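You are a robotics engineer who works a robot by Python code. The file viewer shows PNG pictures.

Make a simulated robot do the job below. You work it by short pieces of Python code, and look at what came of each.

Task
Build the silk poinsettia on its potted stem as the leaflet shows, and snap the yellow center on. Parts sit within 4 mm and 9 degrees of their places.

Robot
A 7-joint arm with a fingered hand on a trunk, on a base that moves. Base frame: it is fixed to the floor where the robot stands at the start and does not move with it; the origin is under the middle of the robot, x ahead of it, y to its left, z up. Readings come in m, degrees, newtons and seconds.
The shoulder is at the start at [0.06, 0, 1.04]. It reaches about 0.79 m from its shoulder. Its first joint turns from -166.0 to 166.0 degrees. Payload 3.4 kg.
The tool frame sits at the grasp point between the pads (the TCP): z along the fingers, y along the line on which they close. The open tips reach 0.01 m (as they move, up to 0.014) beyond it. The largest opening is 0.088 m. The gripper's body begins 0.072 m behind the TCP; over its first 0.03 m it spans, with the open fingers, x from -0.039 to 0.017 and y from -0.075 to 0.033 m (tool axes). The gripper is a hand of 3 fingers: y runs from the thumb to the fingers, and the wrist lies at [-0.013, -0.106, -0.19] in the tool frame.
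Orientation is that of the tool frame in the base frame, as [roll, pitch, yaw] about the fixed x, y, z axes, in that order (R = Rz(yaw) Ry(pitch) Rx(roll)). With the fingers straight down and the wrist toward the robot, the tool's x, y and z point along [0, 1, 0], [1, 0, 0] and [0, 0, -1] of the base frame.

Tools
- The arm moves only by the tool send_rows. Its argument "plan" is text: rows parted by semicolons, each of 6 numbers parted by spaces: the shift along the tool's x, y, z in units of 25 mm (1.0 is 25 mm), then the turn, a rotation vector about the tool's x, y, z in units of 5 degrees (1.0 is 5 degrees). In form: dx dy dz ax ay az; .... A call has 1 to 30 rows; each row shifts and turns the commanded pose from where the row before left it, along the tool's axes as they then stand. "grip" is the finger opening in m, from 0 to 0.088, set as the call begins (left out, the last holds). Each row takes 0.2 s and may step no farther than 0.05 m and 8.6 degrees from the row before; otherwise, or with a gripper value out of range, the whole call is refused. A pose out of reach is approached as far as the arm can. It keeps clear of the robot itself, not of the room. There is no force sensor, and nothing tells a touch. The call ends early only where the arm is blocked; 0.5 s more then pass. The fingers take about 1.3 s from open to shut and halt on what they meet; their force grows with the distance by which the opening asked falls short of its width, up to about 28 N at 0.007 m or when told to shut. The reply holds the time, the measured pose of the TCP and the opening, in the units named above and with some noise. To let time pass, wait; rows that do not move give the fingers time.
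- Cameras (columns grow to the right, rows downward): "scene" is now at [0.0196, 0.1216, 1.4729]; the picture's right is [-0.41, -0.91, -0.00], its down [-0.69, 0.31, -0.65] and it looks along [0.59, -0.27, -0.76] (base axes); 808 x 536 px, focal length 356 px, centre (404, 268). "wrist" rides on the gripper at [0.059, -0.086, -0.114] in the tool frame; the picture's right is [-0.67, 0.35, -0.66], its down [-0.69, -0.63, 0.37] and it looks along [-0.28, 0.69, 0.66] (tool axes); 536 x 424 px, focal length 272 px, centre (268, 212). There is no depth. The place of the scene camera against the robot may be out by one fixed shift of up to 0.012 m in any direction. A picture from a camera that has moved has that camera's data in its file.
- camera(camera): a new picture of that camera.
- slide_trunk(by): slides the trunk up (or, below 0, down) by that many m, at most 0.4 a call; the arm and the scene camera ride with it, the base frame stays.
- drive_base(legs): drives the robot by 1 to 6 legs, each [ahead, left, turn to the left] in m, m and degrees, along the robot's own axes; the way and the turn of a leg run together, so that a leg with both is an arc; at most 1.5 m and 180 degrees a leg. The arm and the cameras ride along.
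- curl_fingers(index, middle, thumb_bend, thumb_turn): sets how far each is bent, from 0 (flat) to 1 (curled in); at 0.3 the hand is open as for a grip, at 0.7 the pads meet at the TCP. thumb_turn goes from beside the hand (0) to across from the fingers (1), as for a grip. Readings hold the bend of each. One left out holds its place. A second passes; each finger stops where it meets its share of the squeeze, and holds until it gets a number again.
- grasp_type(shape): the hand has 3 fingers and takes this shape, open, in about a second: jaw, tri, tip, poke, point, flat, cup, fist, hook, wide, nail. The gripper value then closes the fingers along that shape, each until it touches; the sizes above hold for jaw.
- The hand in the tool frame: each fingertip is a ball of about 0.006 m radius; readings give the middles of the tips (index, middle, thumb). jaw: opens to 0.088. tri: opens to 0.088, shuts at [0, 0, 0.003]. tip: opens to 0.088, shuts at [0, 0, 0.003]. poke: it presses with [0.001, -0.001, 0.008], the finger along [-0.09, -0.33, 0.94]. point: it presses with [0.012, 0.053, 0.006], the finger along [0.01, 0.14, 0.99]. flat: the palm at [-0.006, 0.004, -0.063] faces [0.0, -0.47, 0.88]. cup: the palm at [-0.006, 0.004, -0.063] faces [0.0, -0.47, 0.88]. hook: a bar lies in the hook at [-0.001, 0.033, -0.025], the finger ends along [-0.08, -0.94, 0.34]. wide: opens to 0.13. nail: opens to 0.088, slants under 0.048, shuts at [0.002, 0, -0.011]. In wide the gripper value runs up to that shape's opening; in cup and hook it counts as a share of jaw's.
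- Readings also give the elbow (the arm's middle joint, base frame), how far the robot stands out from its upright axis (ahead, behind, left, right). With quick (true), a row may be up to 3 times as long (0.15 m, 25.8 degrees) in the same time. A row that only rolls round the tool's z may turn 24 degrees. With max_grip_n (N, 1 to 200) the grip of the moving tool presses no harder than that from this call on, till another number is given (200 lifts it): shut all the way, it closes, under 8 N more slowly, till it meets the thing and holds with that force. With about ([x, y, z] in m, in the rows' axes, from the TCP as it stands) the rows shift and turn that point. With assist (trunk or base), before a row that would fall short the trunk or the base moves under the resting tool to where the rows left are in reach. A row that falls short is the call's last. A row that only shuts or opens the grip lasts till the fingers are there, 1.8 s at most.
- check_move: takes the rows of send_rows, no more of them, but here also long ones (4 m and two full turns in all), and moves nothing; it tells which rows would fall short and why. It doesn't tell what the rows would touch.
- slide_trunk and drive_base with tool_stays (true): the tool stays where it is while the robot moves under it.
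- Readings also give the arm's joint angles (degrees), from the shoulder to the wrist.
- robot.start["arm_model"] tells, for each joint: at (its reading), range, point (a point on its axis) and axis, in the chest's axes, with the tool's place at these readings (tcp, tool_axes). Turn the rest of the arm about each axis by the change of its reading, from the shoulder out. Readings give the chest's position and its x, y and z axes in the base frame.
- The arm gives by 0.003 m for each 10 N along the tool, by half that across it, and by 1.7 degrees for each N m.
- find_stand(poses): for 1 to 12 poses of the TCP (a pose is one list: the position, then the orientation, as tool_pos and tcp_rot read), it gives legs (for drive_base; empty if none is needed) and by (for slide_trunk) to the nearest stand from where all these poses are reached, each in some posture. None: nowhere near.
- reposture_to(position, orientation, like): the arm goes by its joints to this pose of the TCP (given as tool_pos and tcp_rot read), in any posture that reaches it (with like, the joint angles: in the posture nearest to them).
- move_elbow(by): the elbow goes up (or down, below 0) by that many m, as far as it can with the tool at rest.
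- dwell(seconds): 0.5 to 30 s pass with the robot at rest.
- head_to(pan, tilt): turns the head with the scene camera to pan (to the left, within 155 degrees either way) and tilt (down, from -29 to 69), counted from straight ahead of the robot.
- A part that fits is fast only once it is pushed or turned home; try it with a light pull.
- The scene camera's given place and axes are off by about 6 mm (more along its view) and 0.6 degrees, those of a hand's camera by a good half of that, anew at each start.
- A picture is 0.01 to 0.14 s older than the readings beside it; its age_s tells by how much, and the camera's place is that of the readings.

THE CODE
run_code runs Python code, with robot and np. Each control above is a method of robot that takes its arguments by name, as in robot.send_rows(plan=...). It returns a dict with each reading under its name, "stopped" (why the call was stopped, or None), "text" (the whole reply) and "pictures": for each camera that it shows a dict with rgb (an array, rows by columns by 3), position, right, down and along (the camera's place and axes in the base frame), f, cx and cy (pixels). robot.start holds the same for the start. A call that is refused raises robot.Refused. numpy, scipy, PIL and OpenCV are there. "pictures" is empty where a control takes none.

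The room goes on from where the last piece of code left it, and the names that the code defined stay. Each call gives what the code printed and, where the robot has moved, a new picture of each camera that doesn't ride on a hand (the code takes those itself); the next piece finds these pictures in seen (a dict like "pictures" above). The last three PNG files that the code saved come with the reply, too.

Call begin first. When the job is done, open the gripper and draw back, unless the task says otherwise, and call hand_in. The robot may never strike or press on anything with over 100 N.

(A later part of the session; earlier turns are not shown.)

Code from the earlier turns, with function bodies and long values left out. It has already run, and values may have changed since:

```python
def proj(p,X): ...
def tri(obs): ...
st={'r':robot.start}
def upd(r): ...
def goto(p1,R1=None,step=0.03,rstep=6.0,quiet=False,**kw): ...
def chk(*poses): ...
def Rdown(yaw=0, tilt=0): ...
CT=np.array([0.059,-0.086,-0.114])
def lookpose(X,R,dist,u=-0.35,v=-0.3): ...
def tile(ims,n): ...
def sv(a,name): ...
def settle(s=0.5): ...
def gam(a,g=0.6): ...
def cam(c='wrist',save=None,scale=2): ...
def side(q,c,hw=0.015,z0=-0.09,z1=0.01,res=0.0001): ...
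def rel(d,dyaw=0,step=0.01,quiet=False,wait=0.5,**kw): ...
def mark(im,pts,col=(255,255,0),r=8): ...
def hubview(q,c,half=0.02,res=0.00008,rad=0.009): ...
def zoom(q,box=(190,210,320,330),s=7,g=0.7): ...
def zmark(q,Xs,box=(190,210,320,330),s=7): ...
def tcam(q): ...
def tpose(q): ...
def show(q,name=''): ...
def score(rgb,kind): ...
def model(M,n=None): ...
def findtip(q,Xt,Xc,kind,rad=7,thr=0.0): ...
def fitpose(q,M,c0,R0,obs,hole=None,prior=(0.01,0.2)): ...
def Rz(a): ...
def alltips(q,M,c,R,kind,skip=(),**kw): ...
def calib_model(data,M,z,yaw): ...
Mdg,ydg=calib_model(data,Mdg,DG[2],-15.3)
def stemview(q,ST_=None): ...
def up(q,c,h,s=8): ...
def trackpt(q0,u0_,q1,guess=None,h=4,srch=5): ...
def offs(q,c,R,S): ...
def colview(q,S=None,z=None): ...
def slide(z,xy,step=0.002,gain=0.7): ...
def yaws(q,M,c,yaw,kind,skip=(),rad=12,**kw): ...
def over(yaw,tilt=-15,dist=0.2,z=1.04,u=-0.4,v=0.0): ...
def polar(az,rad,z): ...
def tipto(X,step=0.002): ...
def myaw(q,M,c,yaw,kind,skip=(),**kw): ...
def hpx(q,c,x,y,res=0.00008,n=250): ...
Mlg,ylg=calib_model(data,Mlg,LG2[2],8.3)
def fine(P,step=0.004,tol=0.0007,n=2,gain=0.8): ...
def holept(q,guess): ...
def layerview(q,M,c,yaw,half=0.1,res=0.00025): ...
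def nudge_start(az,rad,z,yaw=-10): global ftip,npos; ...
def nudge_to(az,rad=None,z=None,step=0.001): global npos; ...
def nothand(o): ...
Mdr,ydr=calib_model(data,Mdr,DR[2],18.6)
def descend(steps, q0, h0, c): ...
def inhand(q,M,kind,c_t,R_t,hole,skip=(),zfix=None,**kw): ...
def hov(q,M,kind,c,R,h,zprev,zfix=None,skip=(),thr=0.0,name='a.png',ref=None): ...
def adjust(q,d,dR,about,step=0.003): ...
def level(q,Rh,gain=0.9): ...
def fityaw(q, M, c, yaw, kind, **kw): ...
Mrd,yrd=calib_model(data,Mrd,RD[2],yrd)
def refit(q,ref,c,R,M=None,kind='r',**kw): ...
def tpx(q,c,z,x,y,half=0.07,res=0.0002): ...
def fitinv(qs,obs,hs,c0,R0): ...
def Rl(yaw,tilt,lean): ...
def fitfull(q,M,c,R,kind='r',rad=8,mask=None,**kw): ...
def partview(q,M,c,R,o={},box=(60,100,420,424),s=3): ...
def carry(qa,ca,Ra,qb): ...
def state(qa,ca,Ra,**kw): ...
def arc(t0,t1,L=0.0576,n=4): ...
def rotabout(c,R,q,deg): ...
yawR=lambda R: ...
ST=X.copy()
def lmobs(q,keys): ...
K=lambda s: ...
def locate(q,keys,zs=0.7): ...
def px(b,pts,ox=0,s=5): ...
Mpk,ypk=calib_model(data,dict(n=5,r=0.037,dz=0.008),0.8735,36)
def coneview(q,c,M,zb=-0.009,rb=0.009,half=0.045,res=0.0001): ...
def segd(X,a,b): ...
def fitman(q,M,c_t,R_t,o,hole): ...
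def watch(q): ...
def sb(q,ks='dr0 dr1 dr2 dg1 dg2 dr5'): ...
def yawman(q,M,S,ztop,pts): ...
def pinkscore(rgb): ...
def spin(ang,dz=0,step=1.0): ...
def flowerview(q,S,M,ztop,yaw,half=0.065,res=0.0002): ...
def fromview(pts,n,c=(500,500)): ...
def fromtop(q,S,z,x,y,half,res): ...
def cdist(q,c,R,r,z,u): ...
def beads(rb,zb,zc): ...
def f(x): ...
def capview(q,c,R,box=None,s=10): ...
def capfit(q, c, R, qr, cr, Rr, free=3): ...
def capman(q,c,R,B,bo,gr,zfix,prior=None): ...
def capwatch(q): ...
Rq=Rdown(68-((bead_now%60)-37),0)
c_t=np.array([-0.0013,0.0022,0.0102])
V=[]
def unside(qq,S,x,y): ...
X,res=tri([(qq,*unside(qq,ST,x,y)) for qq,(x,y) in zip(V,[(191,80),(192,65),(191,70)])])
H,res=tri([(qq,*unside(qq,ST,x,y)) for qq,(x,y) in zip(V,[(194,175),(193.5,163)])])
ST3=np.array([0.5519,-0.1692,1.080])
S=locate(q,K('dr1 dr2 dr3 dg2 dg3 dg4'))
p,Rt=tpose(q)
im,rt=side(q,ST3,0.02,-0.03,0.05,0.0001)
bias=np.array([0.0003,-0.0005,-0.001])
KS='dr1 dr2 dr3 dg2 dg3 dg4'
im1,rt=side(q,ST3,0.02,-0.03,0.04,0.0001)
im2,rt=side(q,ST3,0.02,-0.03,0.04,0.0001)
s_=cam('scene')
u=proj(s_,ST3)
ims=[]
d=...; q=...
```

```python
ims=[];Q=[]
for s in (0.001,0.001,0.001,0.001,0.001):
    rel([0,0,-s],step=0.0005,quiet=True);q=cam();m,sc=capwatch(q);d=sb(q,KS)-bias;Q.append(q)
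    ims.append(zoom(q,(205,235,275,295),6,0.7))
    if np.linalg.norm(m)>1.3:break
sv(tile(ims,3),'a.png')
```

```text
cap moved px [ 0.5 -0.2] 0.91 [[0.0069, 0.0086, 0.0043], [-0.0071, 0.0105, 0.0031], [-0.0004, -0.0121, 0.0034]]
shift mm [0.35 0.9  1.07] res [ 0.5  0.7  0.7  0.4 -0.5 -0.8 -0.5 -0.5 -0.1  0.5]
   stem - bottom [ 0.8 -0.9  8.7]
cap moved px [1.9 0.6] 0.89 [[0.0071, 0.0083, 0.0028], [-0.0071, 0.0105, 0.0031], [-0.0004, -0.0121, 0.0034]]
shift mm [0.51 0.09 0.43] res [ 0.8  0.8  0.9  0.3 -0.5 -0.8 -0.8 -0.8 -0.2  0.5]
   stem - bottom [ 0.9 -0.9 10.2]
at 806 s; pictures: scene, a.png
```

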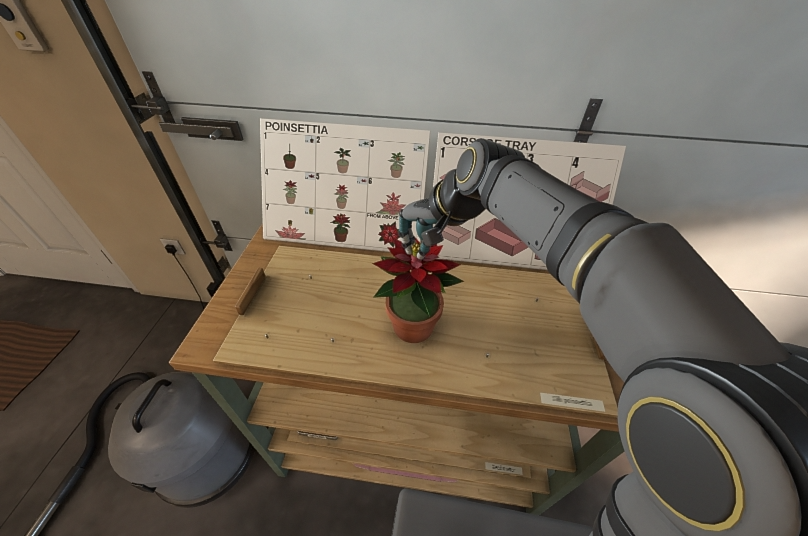

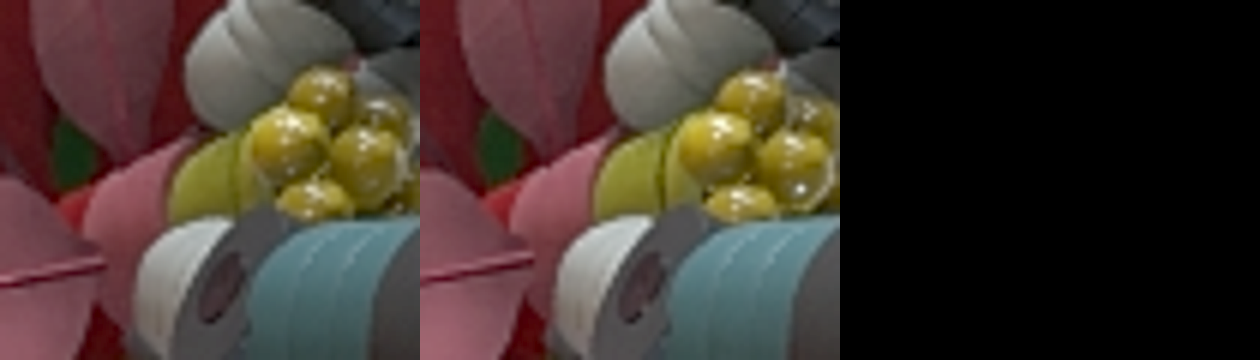

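```python
qseat=q
rel([0,0,0.004],step=0.001,quiet=True);q=cam();m,sc=capwatch(q);d=sb(q,KS)-bias
sv(tile([zoom(qq,(205,235,275,295),9,0.7) for qq in (qseat,q)],2),'a.png')
```

```text
cap moved px [1.1 0.1] 0.92 [[0.0071, 0.0083, 0.0028], [-0.0071, 0.0105, 0.0031], [-0.0004, -0.0121, 0.0034]]
shift mm [-0.46  0.87  0.94] res [ 0.6  0.8  0.8  0.4 -0.7 -0.9 -0.5 -0.6 -0.1  0.5]
   stem - bottom [ 0.7 -0.8  7. ]
at 808 s; pictures: scene, a.png
```

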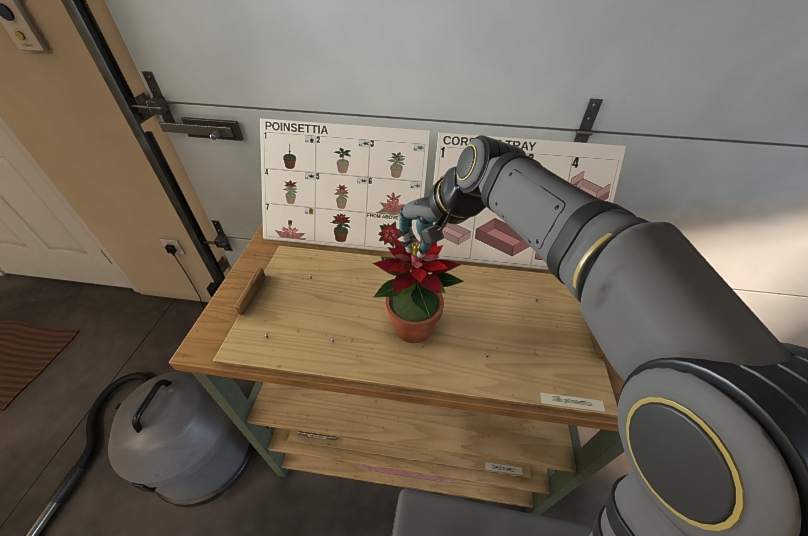

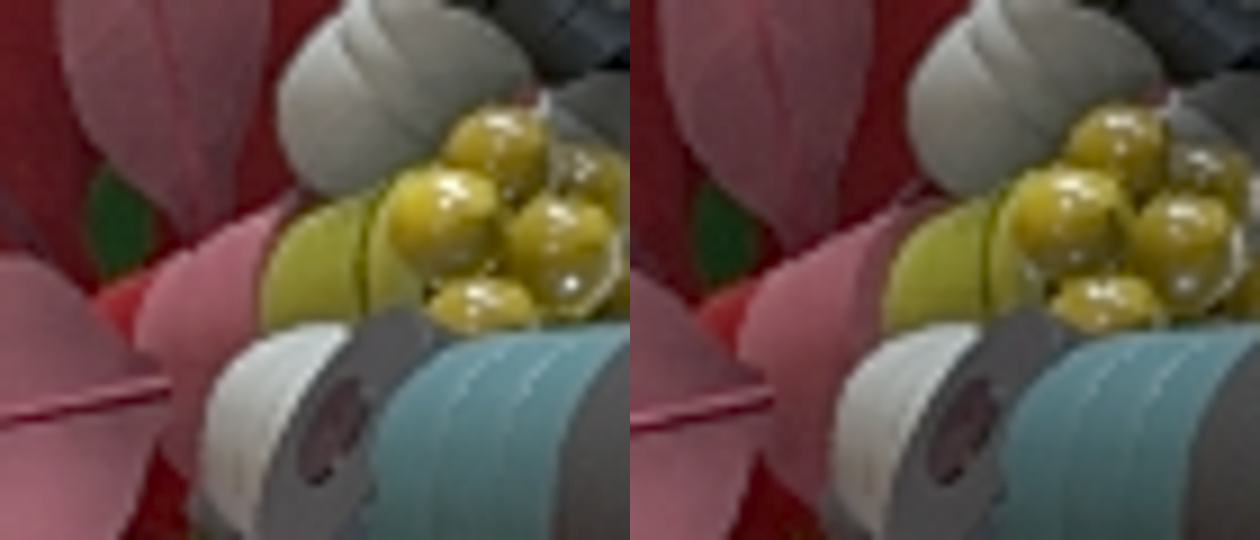

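```python
rel([0.0002,-0.0003,-0.0015],step=0.001,quiet=True)
r=upd(robot.send_rows(plan='0 0 0 0 0 0',grip=0.026));r=settle(0.8);print(r['fingertips'])
q1=cam()
rel([0,0,0.02],step=0.002,quiet=True,wait=0);rel([0,0,0.025],step=0.005,quiet=True)
q2=cam();S=locate(q2,K(KS))
im,rt=side(q2,ST3,0.02,-0.04,0.03,0.0001)
sv(tile([zoom(q1,(190,220,300,320),7,0.7),mark(gam(im,0.7),[(200,300),(200,395)])],2),'a.png')
sv(flowerview(q2,ST3+[0.0003,0,0],Mpk,1.0705,45.6,0.08,0.0002),'b.png')
```

```text
[[0.0072, 0.0189, 0.0037], [-0.0075, 0.0185, 0.0031], [0.0005, -0.0208, 0.0028]]
shift mm [0.58 0.29 0.04] res [ 0.7  0.8  0.8  0.1 -0.4 -0.6 -0.2 -0.5 -0.5  0.4]
at 815 s; pictures: scene, a.png, b.png
```

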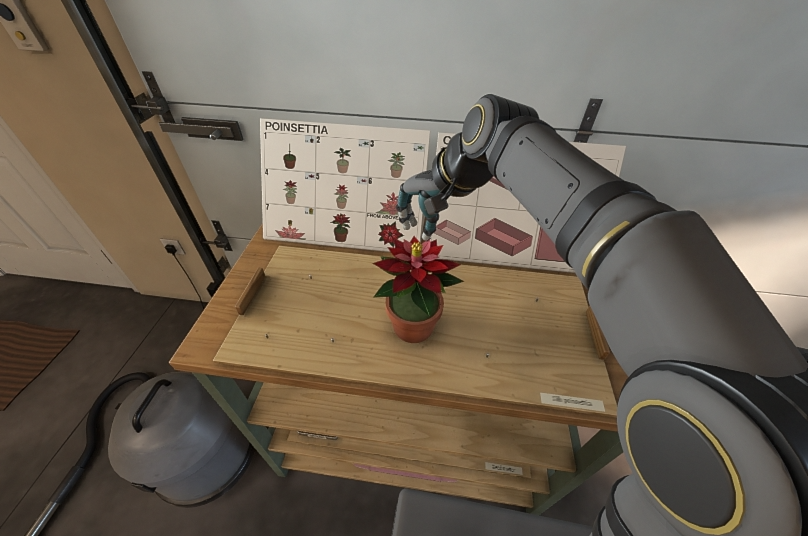

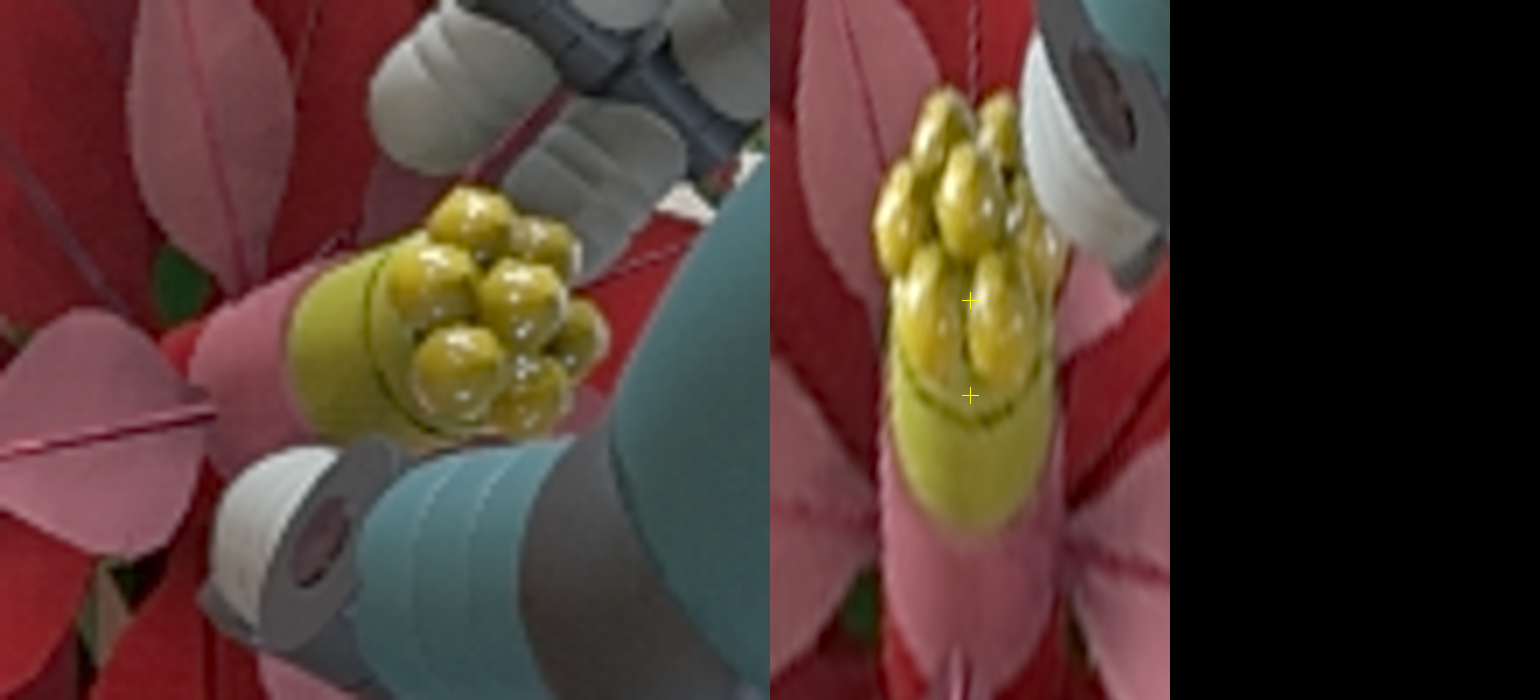

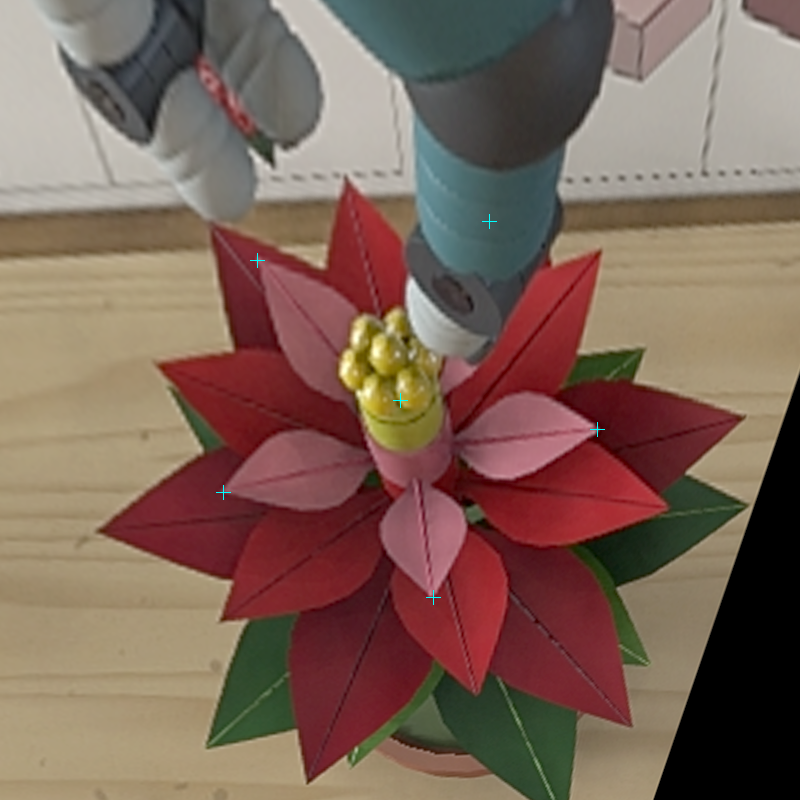

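```python
qpre=q2
rel([0,0,0.025],step=0.008,quiet=True)
r=upd(robot.grasp_type(shape='poke'));print(r['fingertips'],r['bend']);ftip=np.array(r['fingertips'][0])
Rk=Rdown(45,15);print(Rk@np.array([-0.09,-0.33,0.94]))
TOP=np.array([0.5524,-0.1694,1.093])
chk((TOP+[0,0,0.04]-Rk@ftip,Rk),(TOP+[0,0,-0.01]-Rk@ftip,Rk))
goto(TOP+[0,0,0.04]-Rk@ftip,Rk,step=0.008,rstep=1.5,quiet=True,max_grip_n=200)
rel([0,0,-0.022],step=0.004,quiet=True)
q=cam();show(q);ftip=np.array(st['r']['fingertips'][0]);p,Rt=tpose(q);S=locate(q,K(KS));print('stem - fingertip',(S-bias-p-Rt@ftip)*1000,st['r']['fingertips'])
im,rt=side(q,ST3,0.02,-0.025,0.055,0.0001);print(rt)
F=p+Rt@ftip
sv(tile([mark(gam(im,0.7),[(200,550),(200,645)]),mark(zoom(q,(140,190,300,350),5),[(proj(q,F)-[140,190])*5])],2),'a.png')
```

```text
[[0.0011, 0.0067, 0.0038], [-0.0079, -0.0023, -0.0333], [0.0094, 0.0006, -0.0315]] [0.65, 0.89, 1.0, 0.93]
[ 0.0103 -0.117  -0.9934]
every row is in reach
fingertips at the last pose, as now bent (base frame): [[0.553, -0.169, 1.084], [0.546, -0.19, 1.118], [0.537, -0.174, 1.117]]
 fused [ 0.5489 -0.177   1.1148] [164.8624   0.2382 134.9847] read [ 0.5489 -0.1764  1.1149] cam-read mm [ 0.0311 -1.1776 -0.2007]
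shift mm [0.71 0.86 0.29] res [-0.1  0.7  0.4  0.  -0.7 -0.5]
stem - fingertip [  4.5214   5.6185 -32.582 ] [[0.0024, 0.0007, 0.0028], [-0.0081, -0.003, -0.0396], [0.0048, -0.0017, -0.0339]]
[ 0.3412 -0.94    0.    ]
at 824 s; pictures: scene, a.png
```

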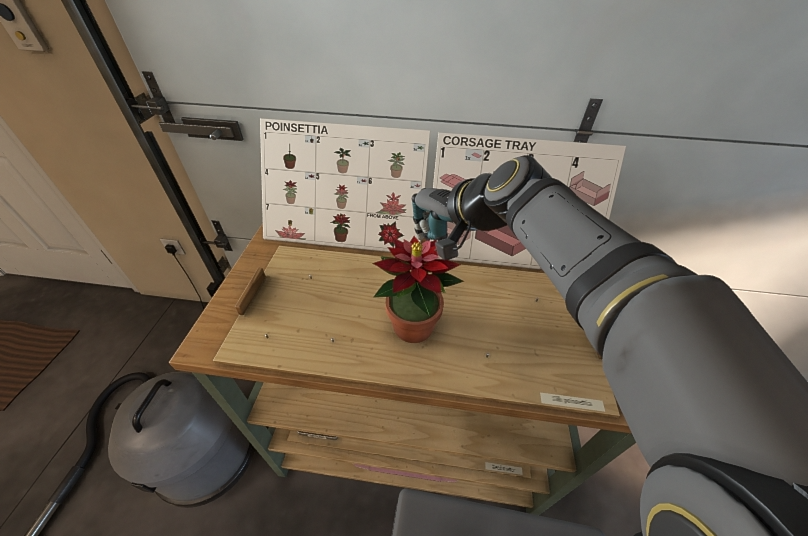

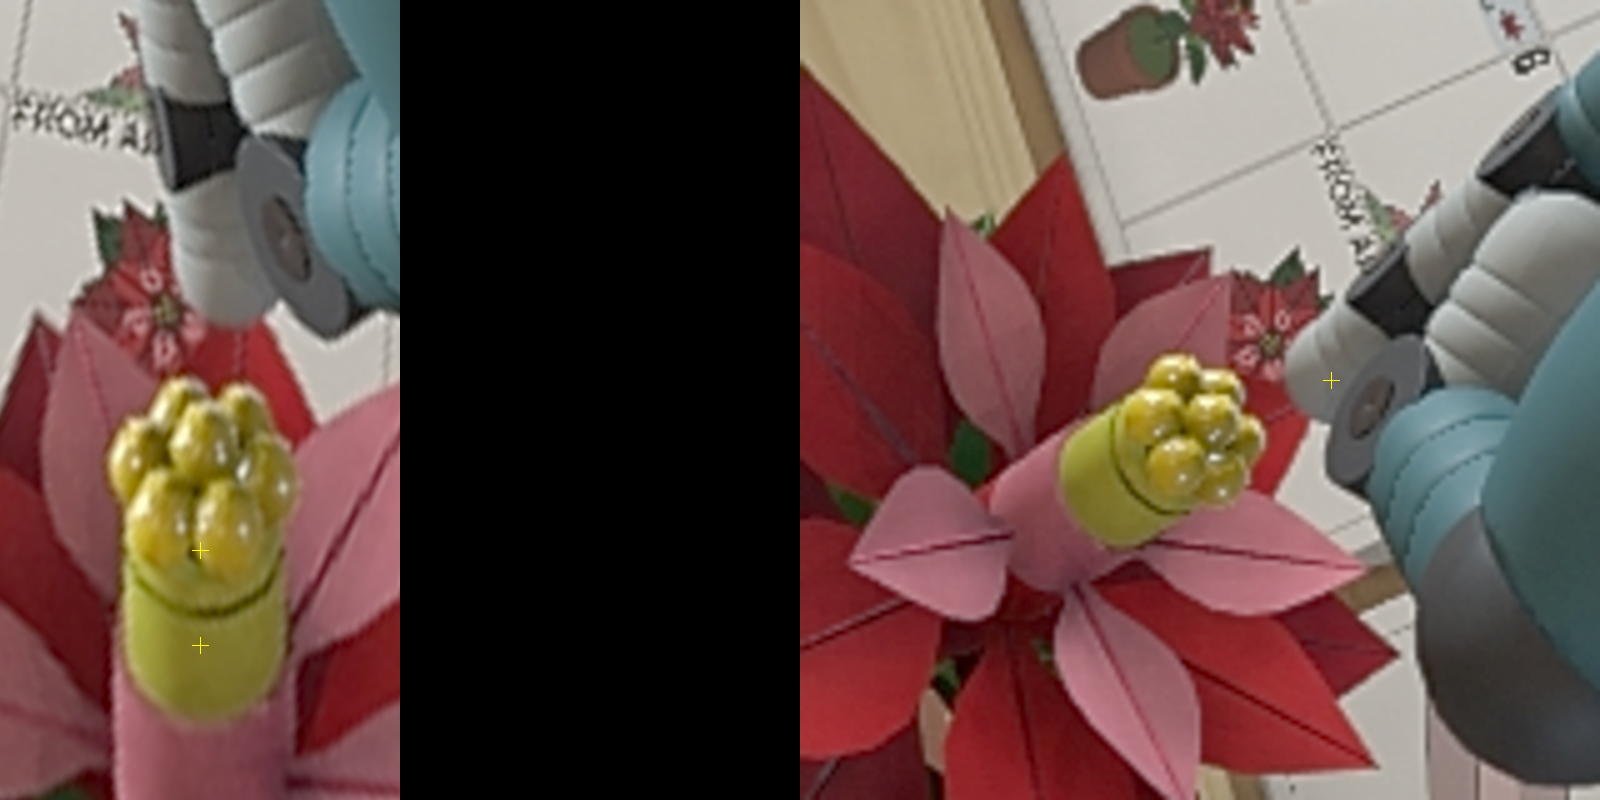

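```python
rel([0.0047,0.0048,-0.007],step=0.002,quiet=True)
def pokeview(q):
    global ftip
    ftip=np.array(st['r']['fingertips'][0]);p,Rt=tpose(q);S=locate(q,K('dr1 dr2 dr3 dg2 dg3 dg4'));print('stem - fingertip',((S-bias-p-Rt@ftip)*1000).round(1),'tcp',p,ftip)
    im,rt=side(q,ST3+(S-bias-ST3)*[1,1,0],0.02,-0.03,0.04,0.0001)
    return mark(gam(im,0.7),[(200,400),(200,495)])
q=cam();i1=pokeview(q)
s_=cam('scene');u=proj(s_,ST3)
sv(tile([i1,zoom(s_,(int(u[0])-20,int(u[1])-40,int(u[0])+20,int(u[1])+30),10)],2),'a.png')
```

```text
shift mm [-0.77  1.05  0.3 ] res [-0.1  0.7  0.4 -0.  -0.5 -0.4]
stem - fingertip [ -0.4   0.6 -24.6] tcp [ 0.5523 -0.1718  1.1068] [0.0024 0.0007 0.0028]
at 825 s; pictures: scene, a.png
```

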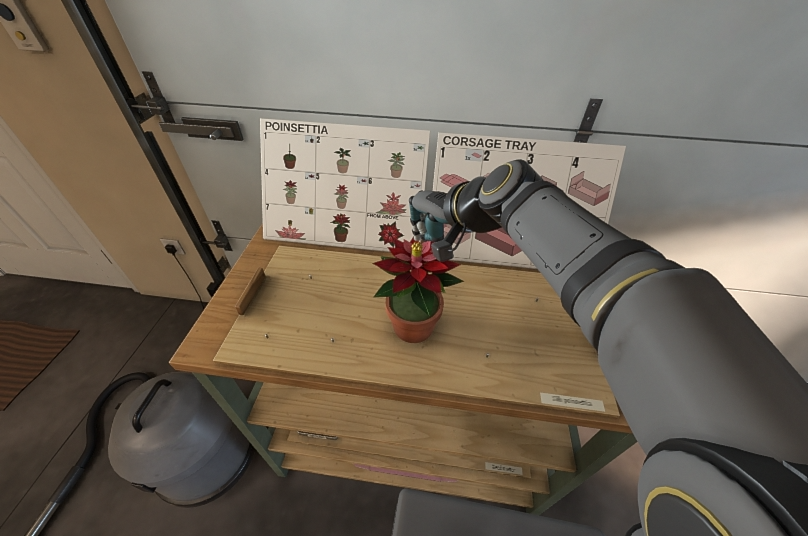

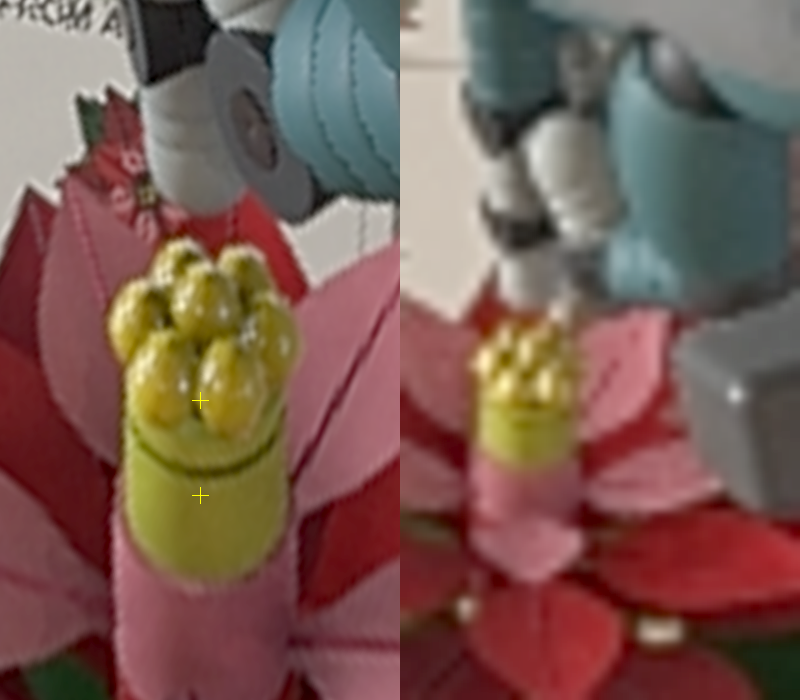

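```python
ims=[];z0=tpose(q)[0][2];tot=0
for s in (0.005,0.002,0.002,0.002):
    rel([0,0,-s],step=0.001,quiet=True);tot+=s;q=cam();print('asked',tot*1000,'got %.1f'%((z0-tpose(q)[0][2])*1000),st['r']['tcp_rot'],st['r']['bend']);ims.append(pokeview(q))
sv(tile(ims,4),'a.png')
```

```text
asked 5.0 got 5.7 [164.9, 0.2, 135.0] [0.71, 0.93, 1.0, 1.0]
shift mm [-0.4   0.1  -0.09] res [ 0.   0.1  0.5  0.3 -0.8 -0.6]
stem - fingertip [ -0.3   0.4 -19.2] tcp [ 0.5526 -0.1725  1.1011] [0.0024 0.0007 0.0028]
asked 7.0 got 6.5 [164.9, 0.2, 135.0] [0.71, 0.93, 1.0, 1.0]
shift mm [0.02 0.88 0.52] res [-0.2  0.9  0.6  0.  -0.7 -0.6]
stem - fingertip [ -0.1   1.  -17.9] tcp [ 0.5529 -0.1724  1.1003] [0.0024 0.0007 0.0028]
asked 9.000000000000002 got 8.4 [164.9, 0.2, 135.0] [0.71, 0.93, 1.0, 1.0]
shift mm [0.71 1.44 0.2 ] res [ 0.1  0.7  0.4  0.1 -0.9 -0.6]
stem - fingertip [  0.    0.9 -16.3] tcp [ 0.5534 -0.1717  1.0984] [0.0024 0.0007 0.0028]
asked 11.000000000000002 got 7.6 [164.6, 0.3, 134.8] [0.71, 0.93, 1.0, 1.0]
shift mm [1.16 1.24 0.42] res [-0.1  0.7  0.6  0.1 -0.9 -0.6]
stem - fingertip [  0.5   1.3 -16.9] tcp [ 0.5534 -0.1723  1.0992] [0.0024 0.0007 0.0028]
at 831 s; pictures: scene, a.png
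```

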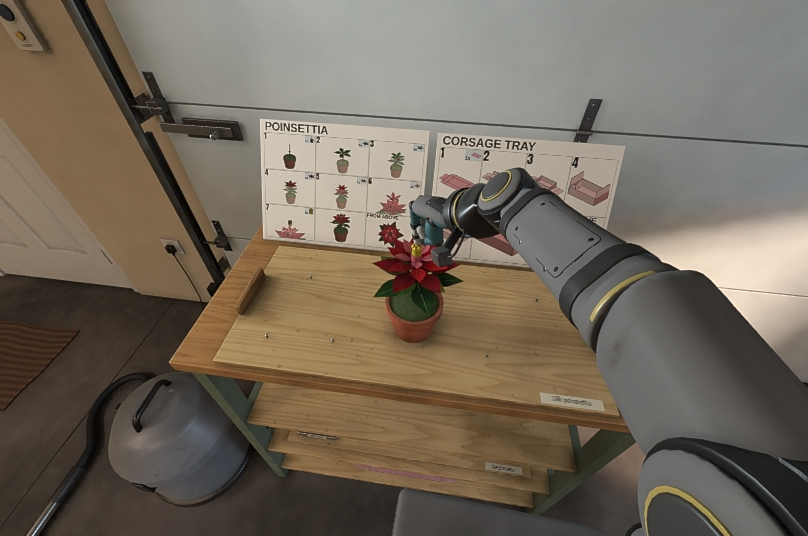

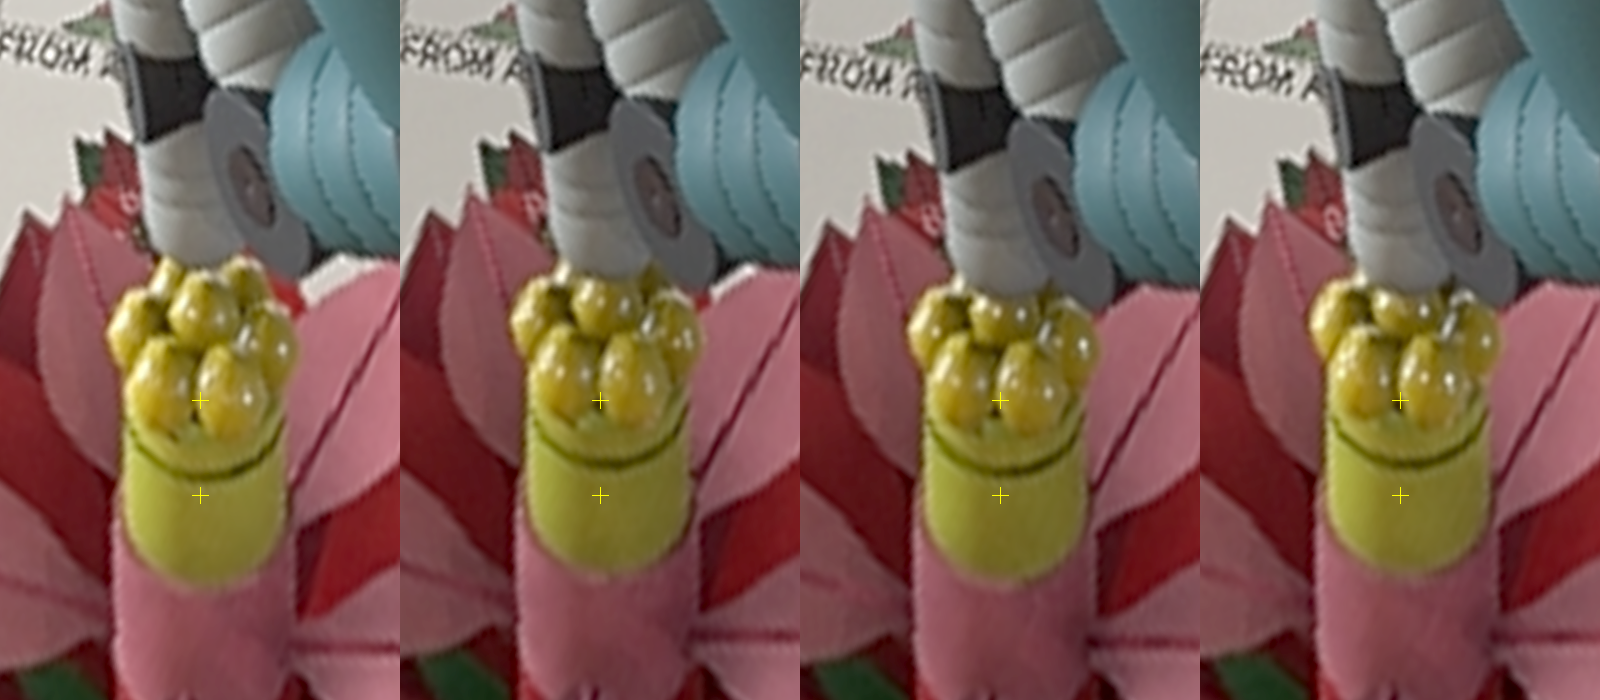

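```python
ims=[]
for s in (0.002,0.002):
    rel([0,0,-s],step=0.001,quiet=True,wait=0.8);tot+=s;q=cam();print('asked',tot*1000,'got %.1f'%((z0-tpose(q)[0][2])*1000),st['r']['tool_pos'],st['r']['tcp_rot'],st['r']['bend']);ims.append(pokeview(q))
print(st['r']['text'])
sv(tile(ims,2),'a.png')
```

```text
asked 13.000000000000002 got 8.1 [0.5527, -0.1712, 1.0989] [164.4, 0.4, 134.8] [0.71, 0.93, 1.0, 1.0]
shift mm [0.72 1.75 0.5 ] res [-0.2  0.6  0.7  0.1 -0.9 -0.5]
stem - fingertip [ -0.1   2.1 -16.5] tcp [ 0.5534 -0.1716  1.0988] [0.0016 0.0001 0.0025]
asked 15.000000000000002 got 8.0 [0.5509, -0.1722, 1.0988] [164.3, 0.3, 134.8] [0.71, 0.93, 1.0, 1.0]
shift mm [-0.92  1.65  0.23] res [ 0.   0.8  0.5  0.  -0.9 -0.6]
stem - fingertip [ -0.8   0.9 -16.5] tcp [ 0.5518 -0.1715  1.0988] [0.0018 0.0012 0.0031]
time_s: 833.8
tool_pos: [0.5509, -0.1722, 1.0988]
tcp_rot: [164.3, 0.3, 134.8]
grip_width: 0.0
shape: poke
bend: [0.71, 0.93, 1.0, 1.0]
fingertips: [[0.0018, 0.0012, 0.0031], [-0.0081, -0.003, -0.0396], [0.0047, -0.0024, -0.0342]]
joint angles: [12.8, -2.2, 29.3, 108.2, 45.2, 32.6, -57.5]
elbow: [0.1587, -0.3754, 1.3057]
trunk travel left (down, up): [-0.518, 0.072]
robot x, y, heading: [0.0742, -0.3916, 0.4]
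stands out: [0.51, 0.274, 0.281, 0.281]
chest position: [0.075, -0.3889, 1.0454]
chest axes: [[1.0, 0.0047, 0.0014], [-0.0047, 1.0, -0.0003], [-0.0014, 0.0003, 1.0]]
head pan, tilt: [10.0, 45.1]
at 834 s; pictures: scene, a.png
```

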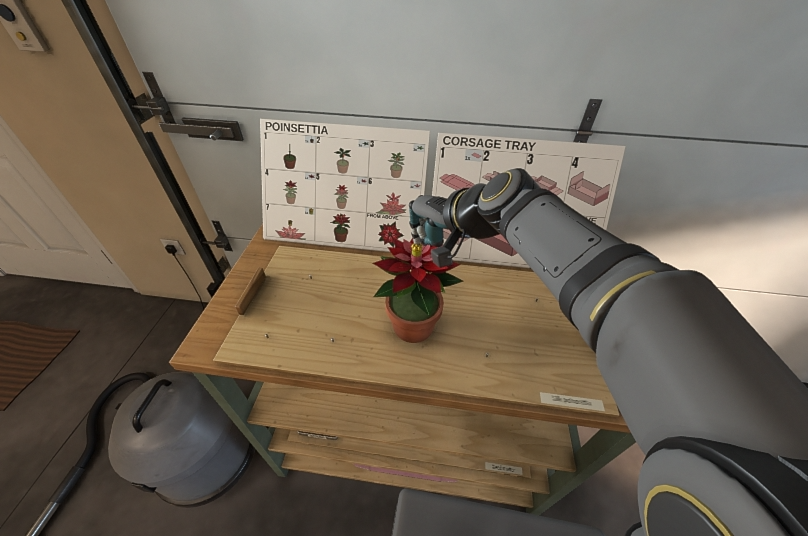

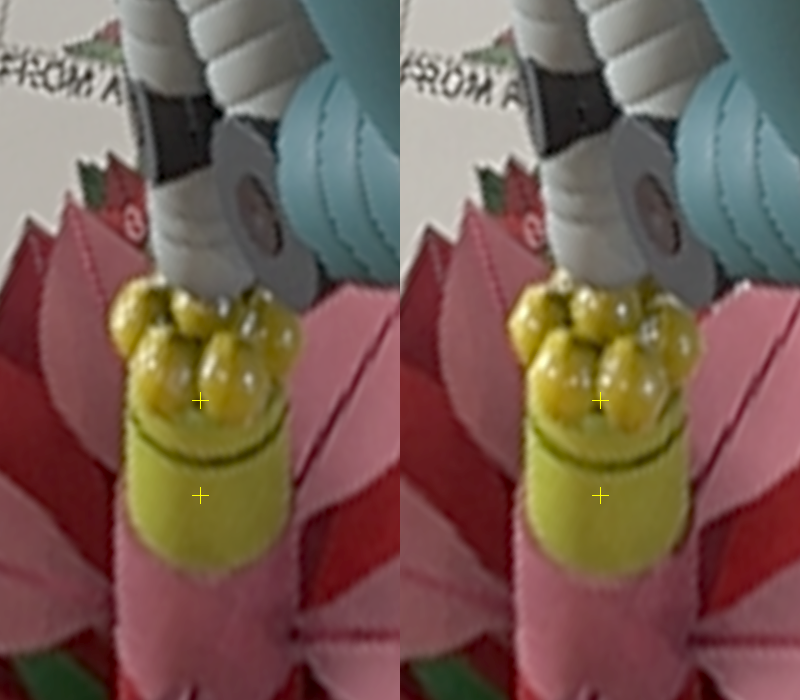

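```python
rel([0,0,0.012],step=0.002,quiet=True);q=cam();print(tpose(q)[0][2]);i1=pokeview(q)
rel([0,0,0.045],step=0.006,quiet=True)
r=upd(robot.grasp_type(shape='tri'));settle(0.6)
c_t=np.array([-0.0005,0.0008,0.0115]);CB=np.array([0.5524,-0.1692,1.0712])
goto(CB+[0,0,0.05]-Rq@c_t,Rq,step=0.008,rstep=1.5,quiet=True,grip=0.028,max_grip_n=1.5);settle(0.8)
q=cam();show(q);b_t=c_t;d=sb(q,KS)-bias
im,rt=side(q,ST3,0.02,-0.04,0.03,0.0001)
sv(tile([i1,mark(gam(im,0.7),[(200,300),(200,395)])],2),'a.png')
```

```text
1.1038854953522468
shift mm [0.22 1.63 0.57] res [-0.3  0.6  0.8  0.1 -0.9 -0.6]
stem - fingertip [ -0.2   0.9 -22.1] tcp [ 0.5528 -0.1716  1.1039] [0.0022 0.0012 0.0022]
 fused [ 0.5514 -0.1726  1.1329] [-179.9225    0.1732  139.6883] read [ 0.5507 -0.1724  1.133 ] cam-read mm [ 1.3477 -0.4971 -0.1415]
shift mm [-0.62 -0.6  -0.04] res [ 0.5  0.6  0.7  0.2 -0.  -0.8 -0.5 -0.7 -0.6  0.6]
   stem - bottom [ -0.6   1.8 -43.1]
at 844 s; pictures: scene, a.png
```

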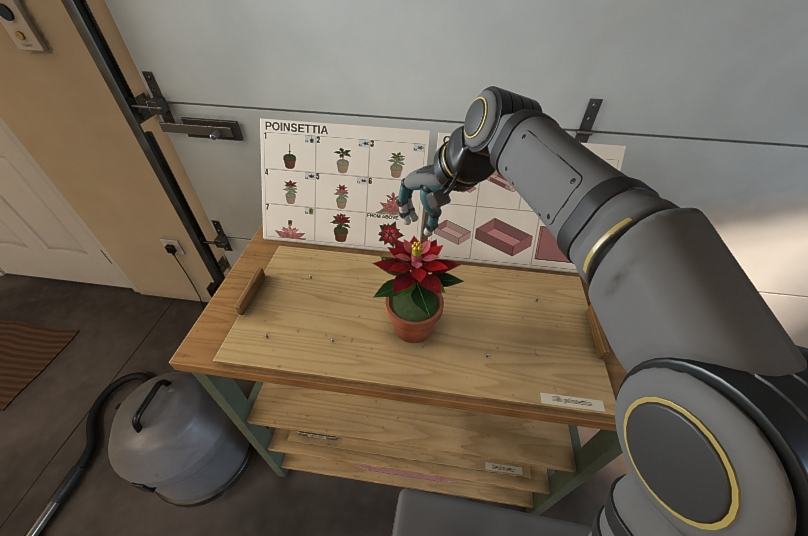

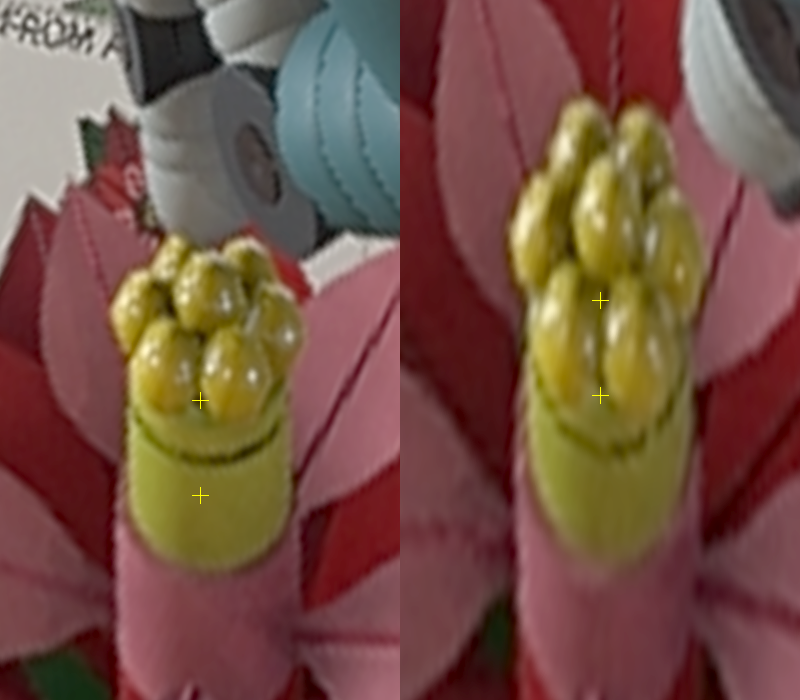

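```python
rel([d[0],d[1],-0.03],step=0.004,quiet=True);q=cam();d=sb(q,KS)-bias
rel([d[0]*0.7,d[1]*0.7,d[2]-0.009],step=0.002,quiet=True);q0=cam();d=sb(q0,KS)-bias
r=upd(robot.send_rows(plan='0 0 0 0 0 0',grip=0.0,max_grip_n=1.5));r=settle(1.0);print(r['fingertips'])
qcap=cam();ucap=np.array([260.,260.])
rel([0,0,0.002],step=0.0005,quiet=True);q1=cam();capwatch(q1);sb(q1,KS)
rel([0,0,0.002],step=0.0005,quiet=True);q2=cam();capwatch(q2);sb(q2,KS)
sv(tile([zoom(qq,(200,230,290,305),7,0.7) for qq in (q0,qcap,q1,q2)],2),'a.png')
```

```text
shift mm [-0.24  0.26  0.84] res [ 0.6  0.9  0.5  0.3 -0.6 -0.7 -0.5 -0.4 -0.   0.3]
   stem - bottom [  0.7  -0.7 -13.3]
shift mm [0.02 0.62 1.25] res [ 0.6  0.8  0.6  0.4 -0.5 -1.  -0.5 -0.5 -0.1  0.5]
   stem - bottom [ 0.5 -0.6  7.8]
[[0.008, 0.0084, 0.0036], [-0.0068, 0.0095, 0.0037], [0.0005, -0.0149, 0.0021]]
cap moved px [-2.5  1. ] 0.94 [[0.008, 0.0084, 0.0036], [-0.0068, 0.0095, 0.0037], [0.0008, -0.0142, 0.0013]]
shift mm [-0.83  0.84  1.5 ] res [ 0.5  0.9  0.6  0.4 -0.5 -1.  -0.5 -0.4 -0.1  0.4]
   stem - bottom [ 0.3 -1.   6. ]
cap moved px [-5.   2.1] 0.93 [[0.008, 0.0084, 0.0036], [-0.0072, 0.0108, 0.0039], [0.0013, -0.0161, 0.0028]]
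shift mm [-1.1   0.4   0.76] res [ 0.6  0.6  0.8  0.4 -0.6 -1.  -0.3 -0.4 -0.3  0.5]
   stem - bottom [ 0.1 -1.2  4.3]
at 855 s; pictures: scene, a.png
```

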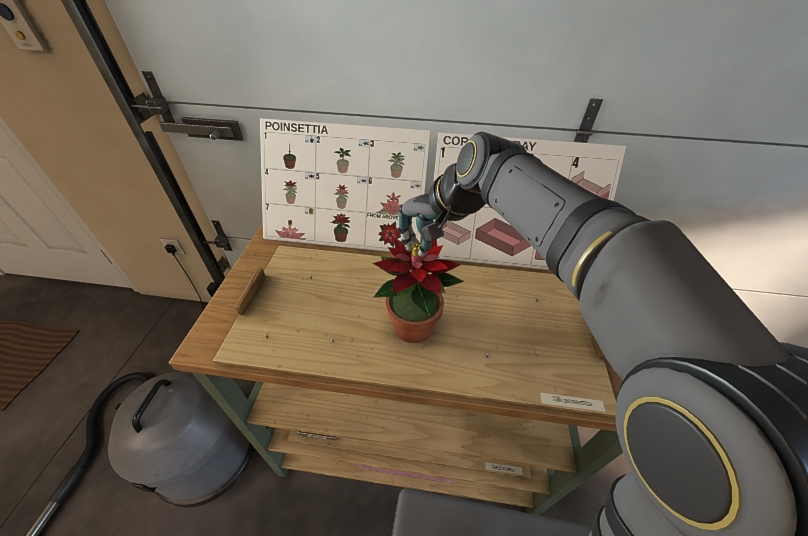

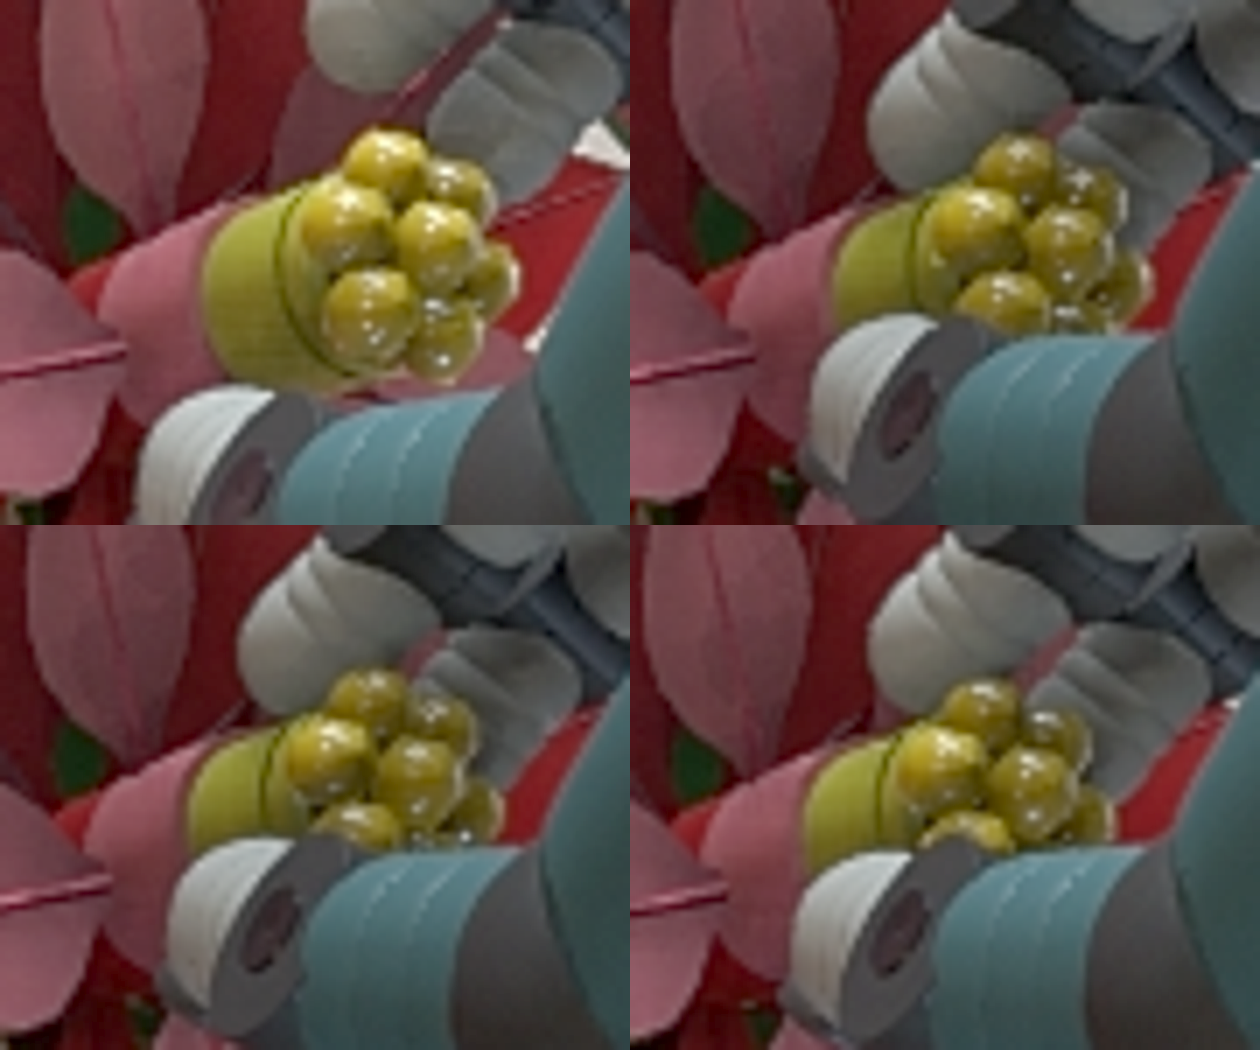

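```python
r=upd(robot.send_rows(plan='0 0 0 0 0 0',grip=0.03));settle(0.8)
rel([0,0,0.02],step=0.003,quiet=True,wait=0);rel([0,0,0.04],step=0.008,quiet=True)
r=upd(robot.send_rows(plan='0 0 0 0 0 0',grip=0.088))
Rv=Rdown(45,-12);P=lookpose(np.array([ST[0],ST[1],1.05]),Rv,0.23,-0.36,0.1);print(P);P[2]=max(P[2],1.135)
chk((P,Rv))
goto(P,Rv,step=0.01,rstep=2);settle();q=cam();qfin=q
S=locate(q,K('dr0 dr1 dr2 dr3 dr4 dr5 dg1 dg2 dg3 dg4'))
ydr,_=fityaw(q,Mdr,np.array([S[0],S[1],S[2]-0.0355]),39.5,'r')
ydg,_=fityaw(q,Mdg,np.array([S[0],S[1],S[2]-0.0615]),-12,'g',thr=0.01)
ylg,_=fityaw(q,Mlg,np.array([S[0],S[1],S[2]-0.049]),18.6,'g',thr=0.02)
im=zoom(q,(40,110,320,390),4,0.7)
for M,dz,yw,col in [(Mdg,-0.0615,-12,(255,255,0)),(Mlg,-0.049,18.6,(255,255,0)),(Mdr,-0.0355,39.7,(0,255,255)),(Mrd,-0.0225,14.3,(255,255,255)),(Mpk,-0.0095,45.6,(0,0,255))]:
    im=mark(im,(proj(q,S+[0,0,dz]+model(M)@Rz(yw).T)-[40,110])*4,col=col,r=5)
sv(im,'a.png')
```

```text
[ 0.5752 -0.1977  1.1404]
every row is in reach
fingertips at the last pose, as now bent (base frame): [[0.602, -0.158, 1.129], [0.613, -0.169, 1.127], [0.539, -0.233, 1.151]]
t 869.4 pos [0.5743, -0.197, 1.1406] rot [-168.0, -0.1, 134.9] grip 0.083 J [0.7, 21.4, 27.7, 63.6, -0.8, 73.8, -21.2] stopped None
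shift mm [ 0.16  1.26 -0.4 ] res [ 0.4  0.6  0.8  0.4  0.8 -0.4 -0.2 -0.6 -0.9  0.1 -0.6  0.8  0.6 -0.7 -0.3 -0.7 -0.5  0.   0.2  0.8]
yaw 39.9 centre off [-0.1  0.1] tips [0, 1, 2, 3, 4] res [ 0.2  0.1 -0.1 -0.2 -0.  -0.1  0.1  0.  -0.2  0.2]
yaw -12.0 centre off [-0.  -0.2] tips [1, 2, 3, 4] res [ 0.5  0.5 -0.3  0.3 -0.3 -0.2  0.1 -0.8]
yaw 19.4 centre off [-0.8  0.5] tips [3, 4] res [-0.3  0.   0.4 -0.1]
at 870 s; pictures: scene, a.png
```

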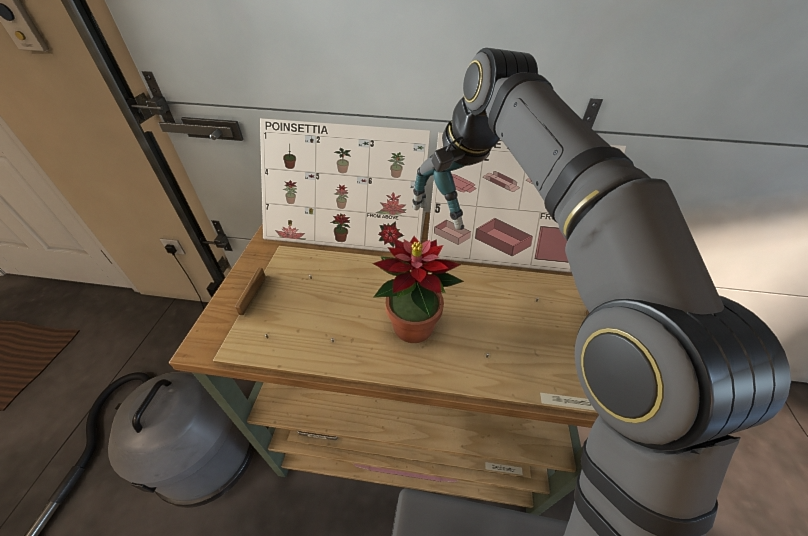

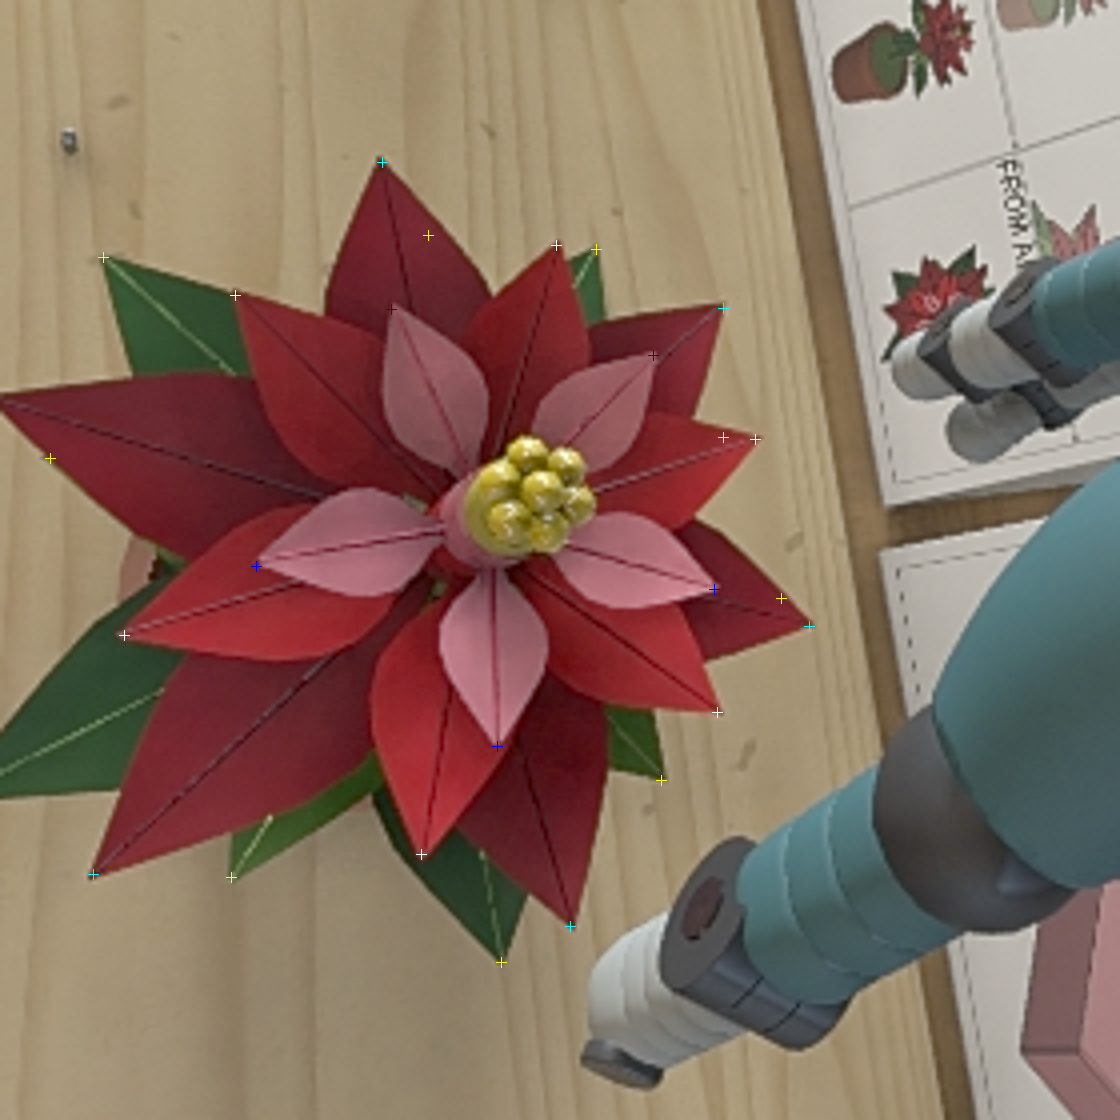

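```python
Rv=Rdown(50,38);P=lookpose(np.array([ST[0],ST[1],1.045]),Rv,0.30,-0.25,-0.3);print(P,P+Rv@CT,np.linalg.norm(P[:2]-ST[:2]))
rel([0,0,0.03],step=0.01,quiet=True)
mid=np.array([0.52,-0.34,1.17])
chk((mid,Rdown(50,10)),(P+[0,0,0.05],Rv),(P,Rv))
```

```text
[ 0.5149 -0.3477  1.0292] [ 0.381  -0.4154  1.0661] 0.1815193903913782
every row is in reach
fingertips at the last pose, as now bent (base frame): [[0.535, -0.311, 1.057], [0.547, -0.32, 1.057], [0.49, -0.376, 0.996]]
at 872 s; pictures: scene
```

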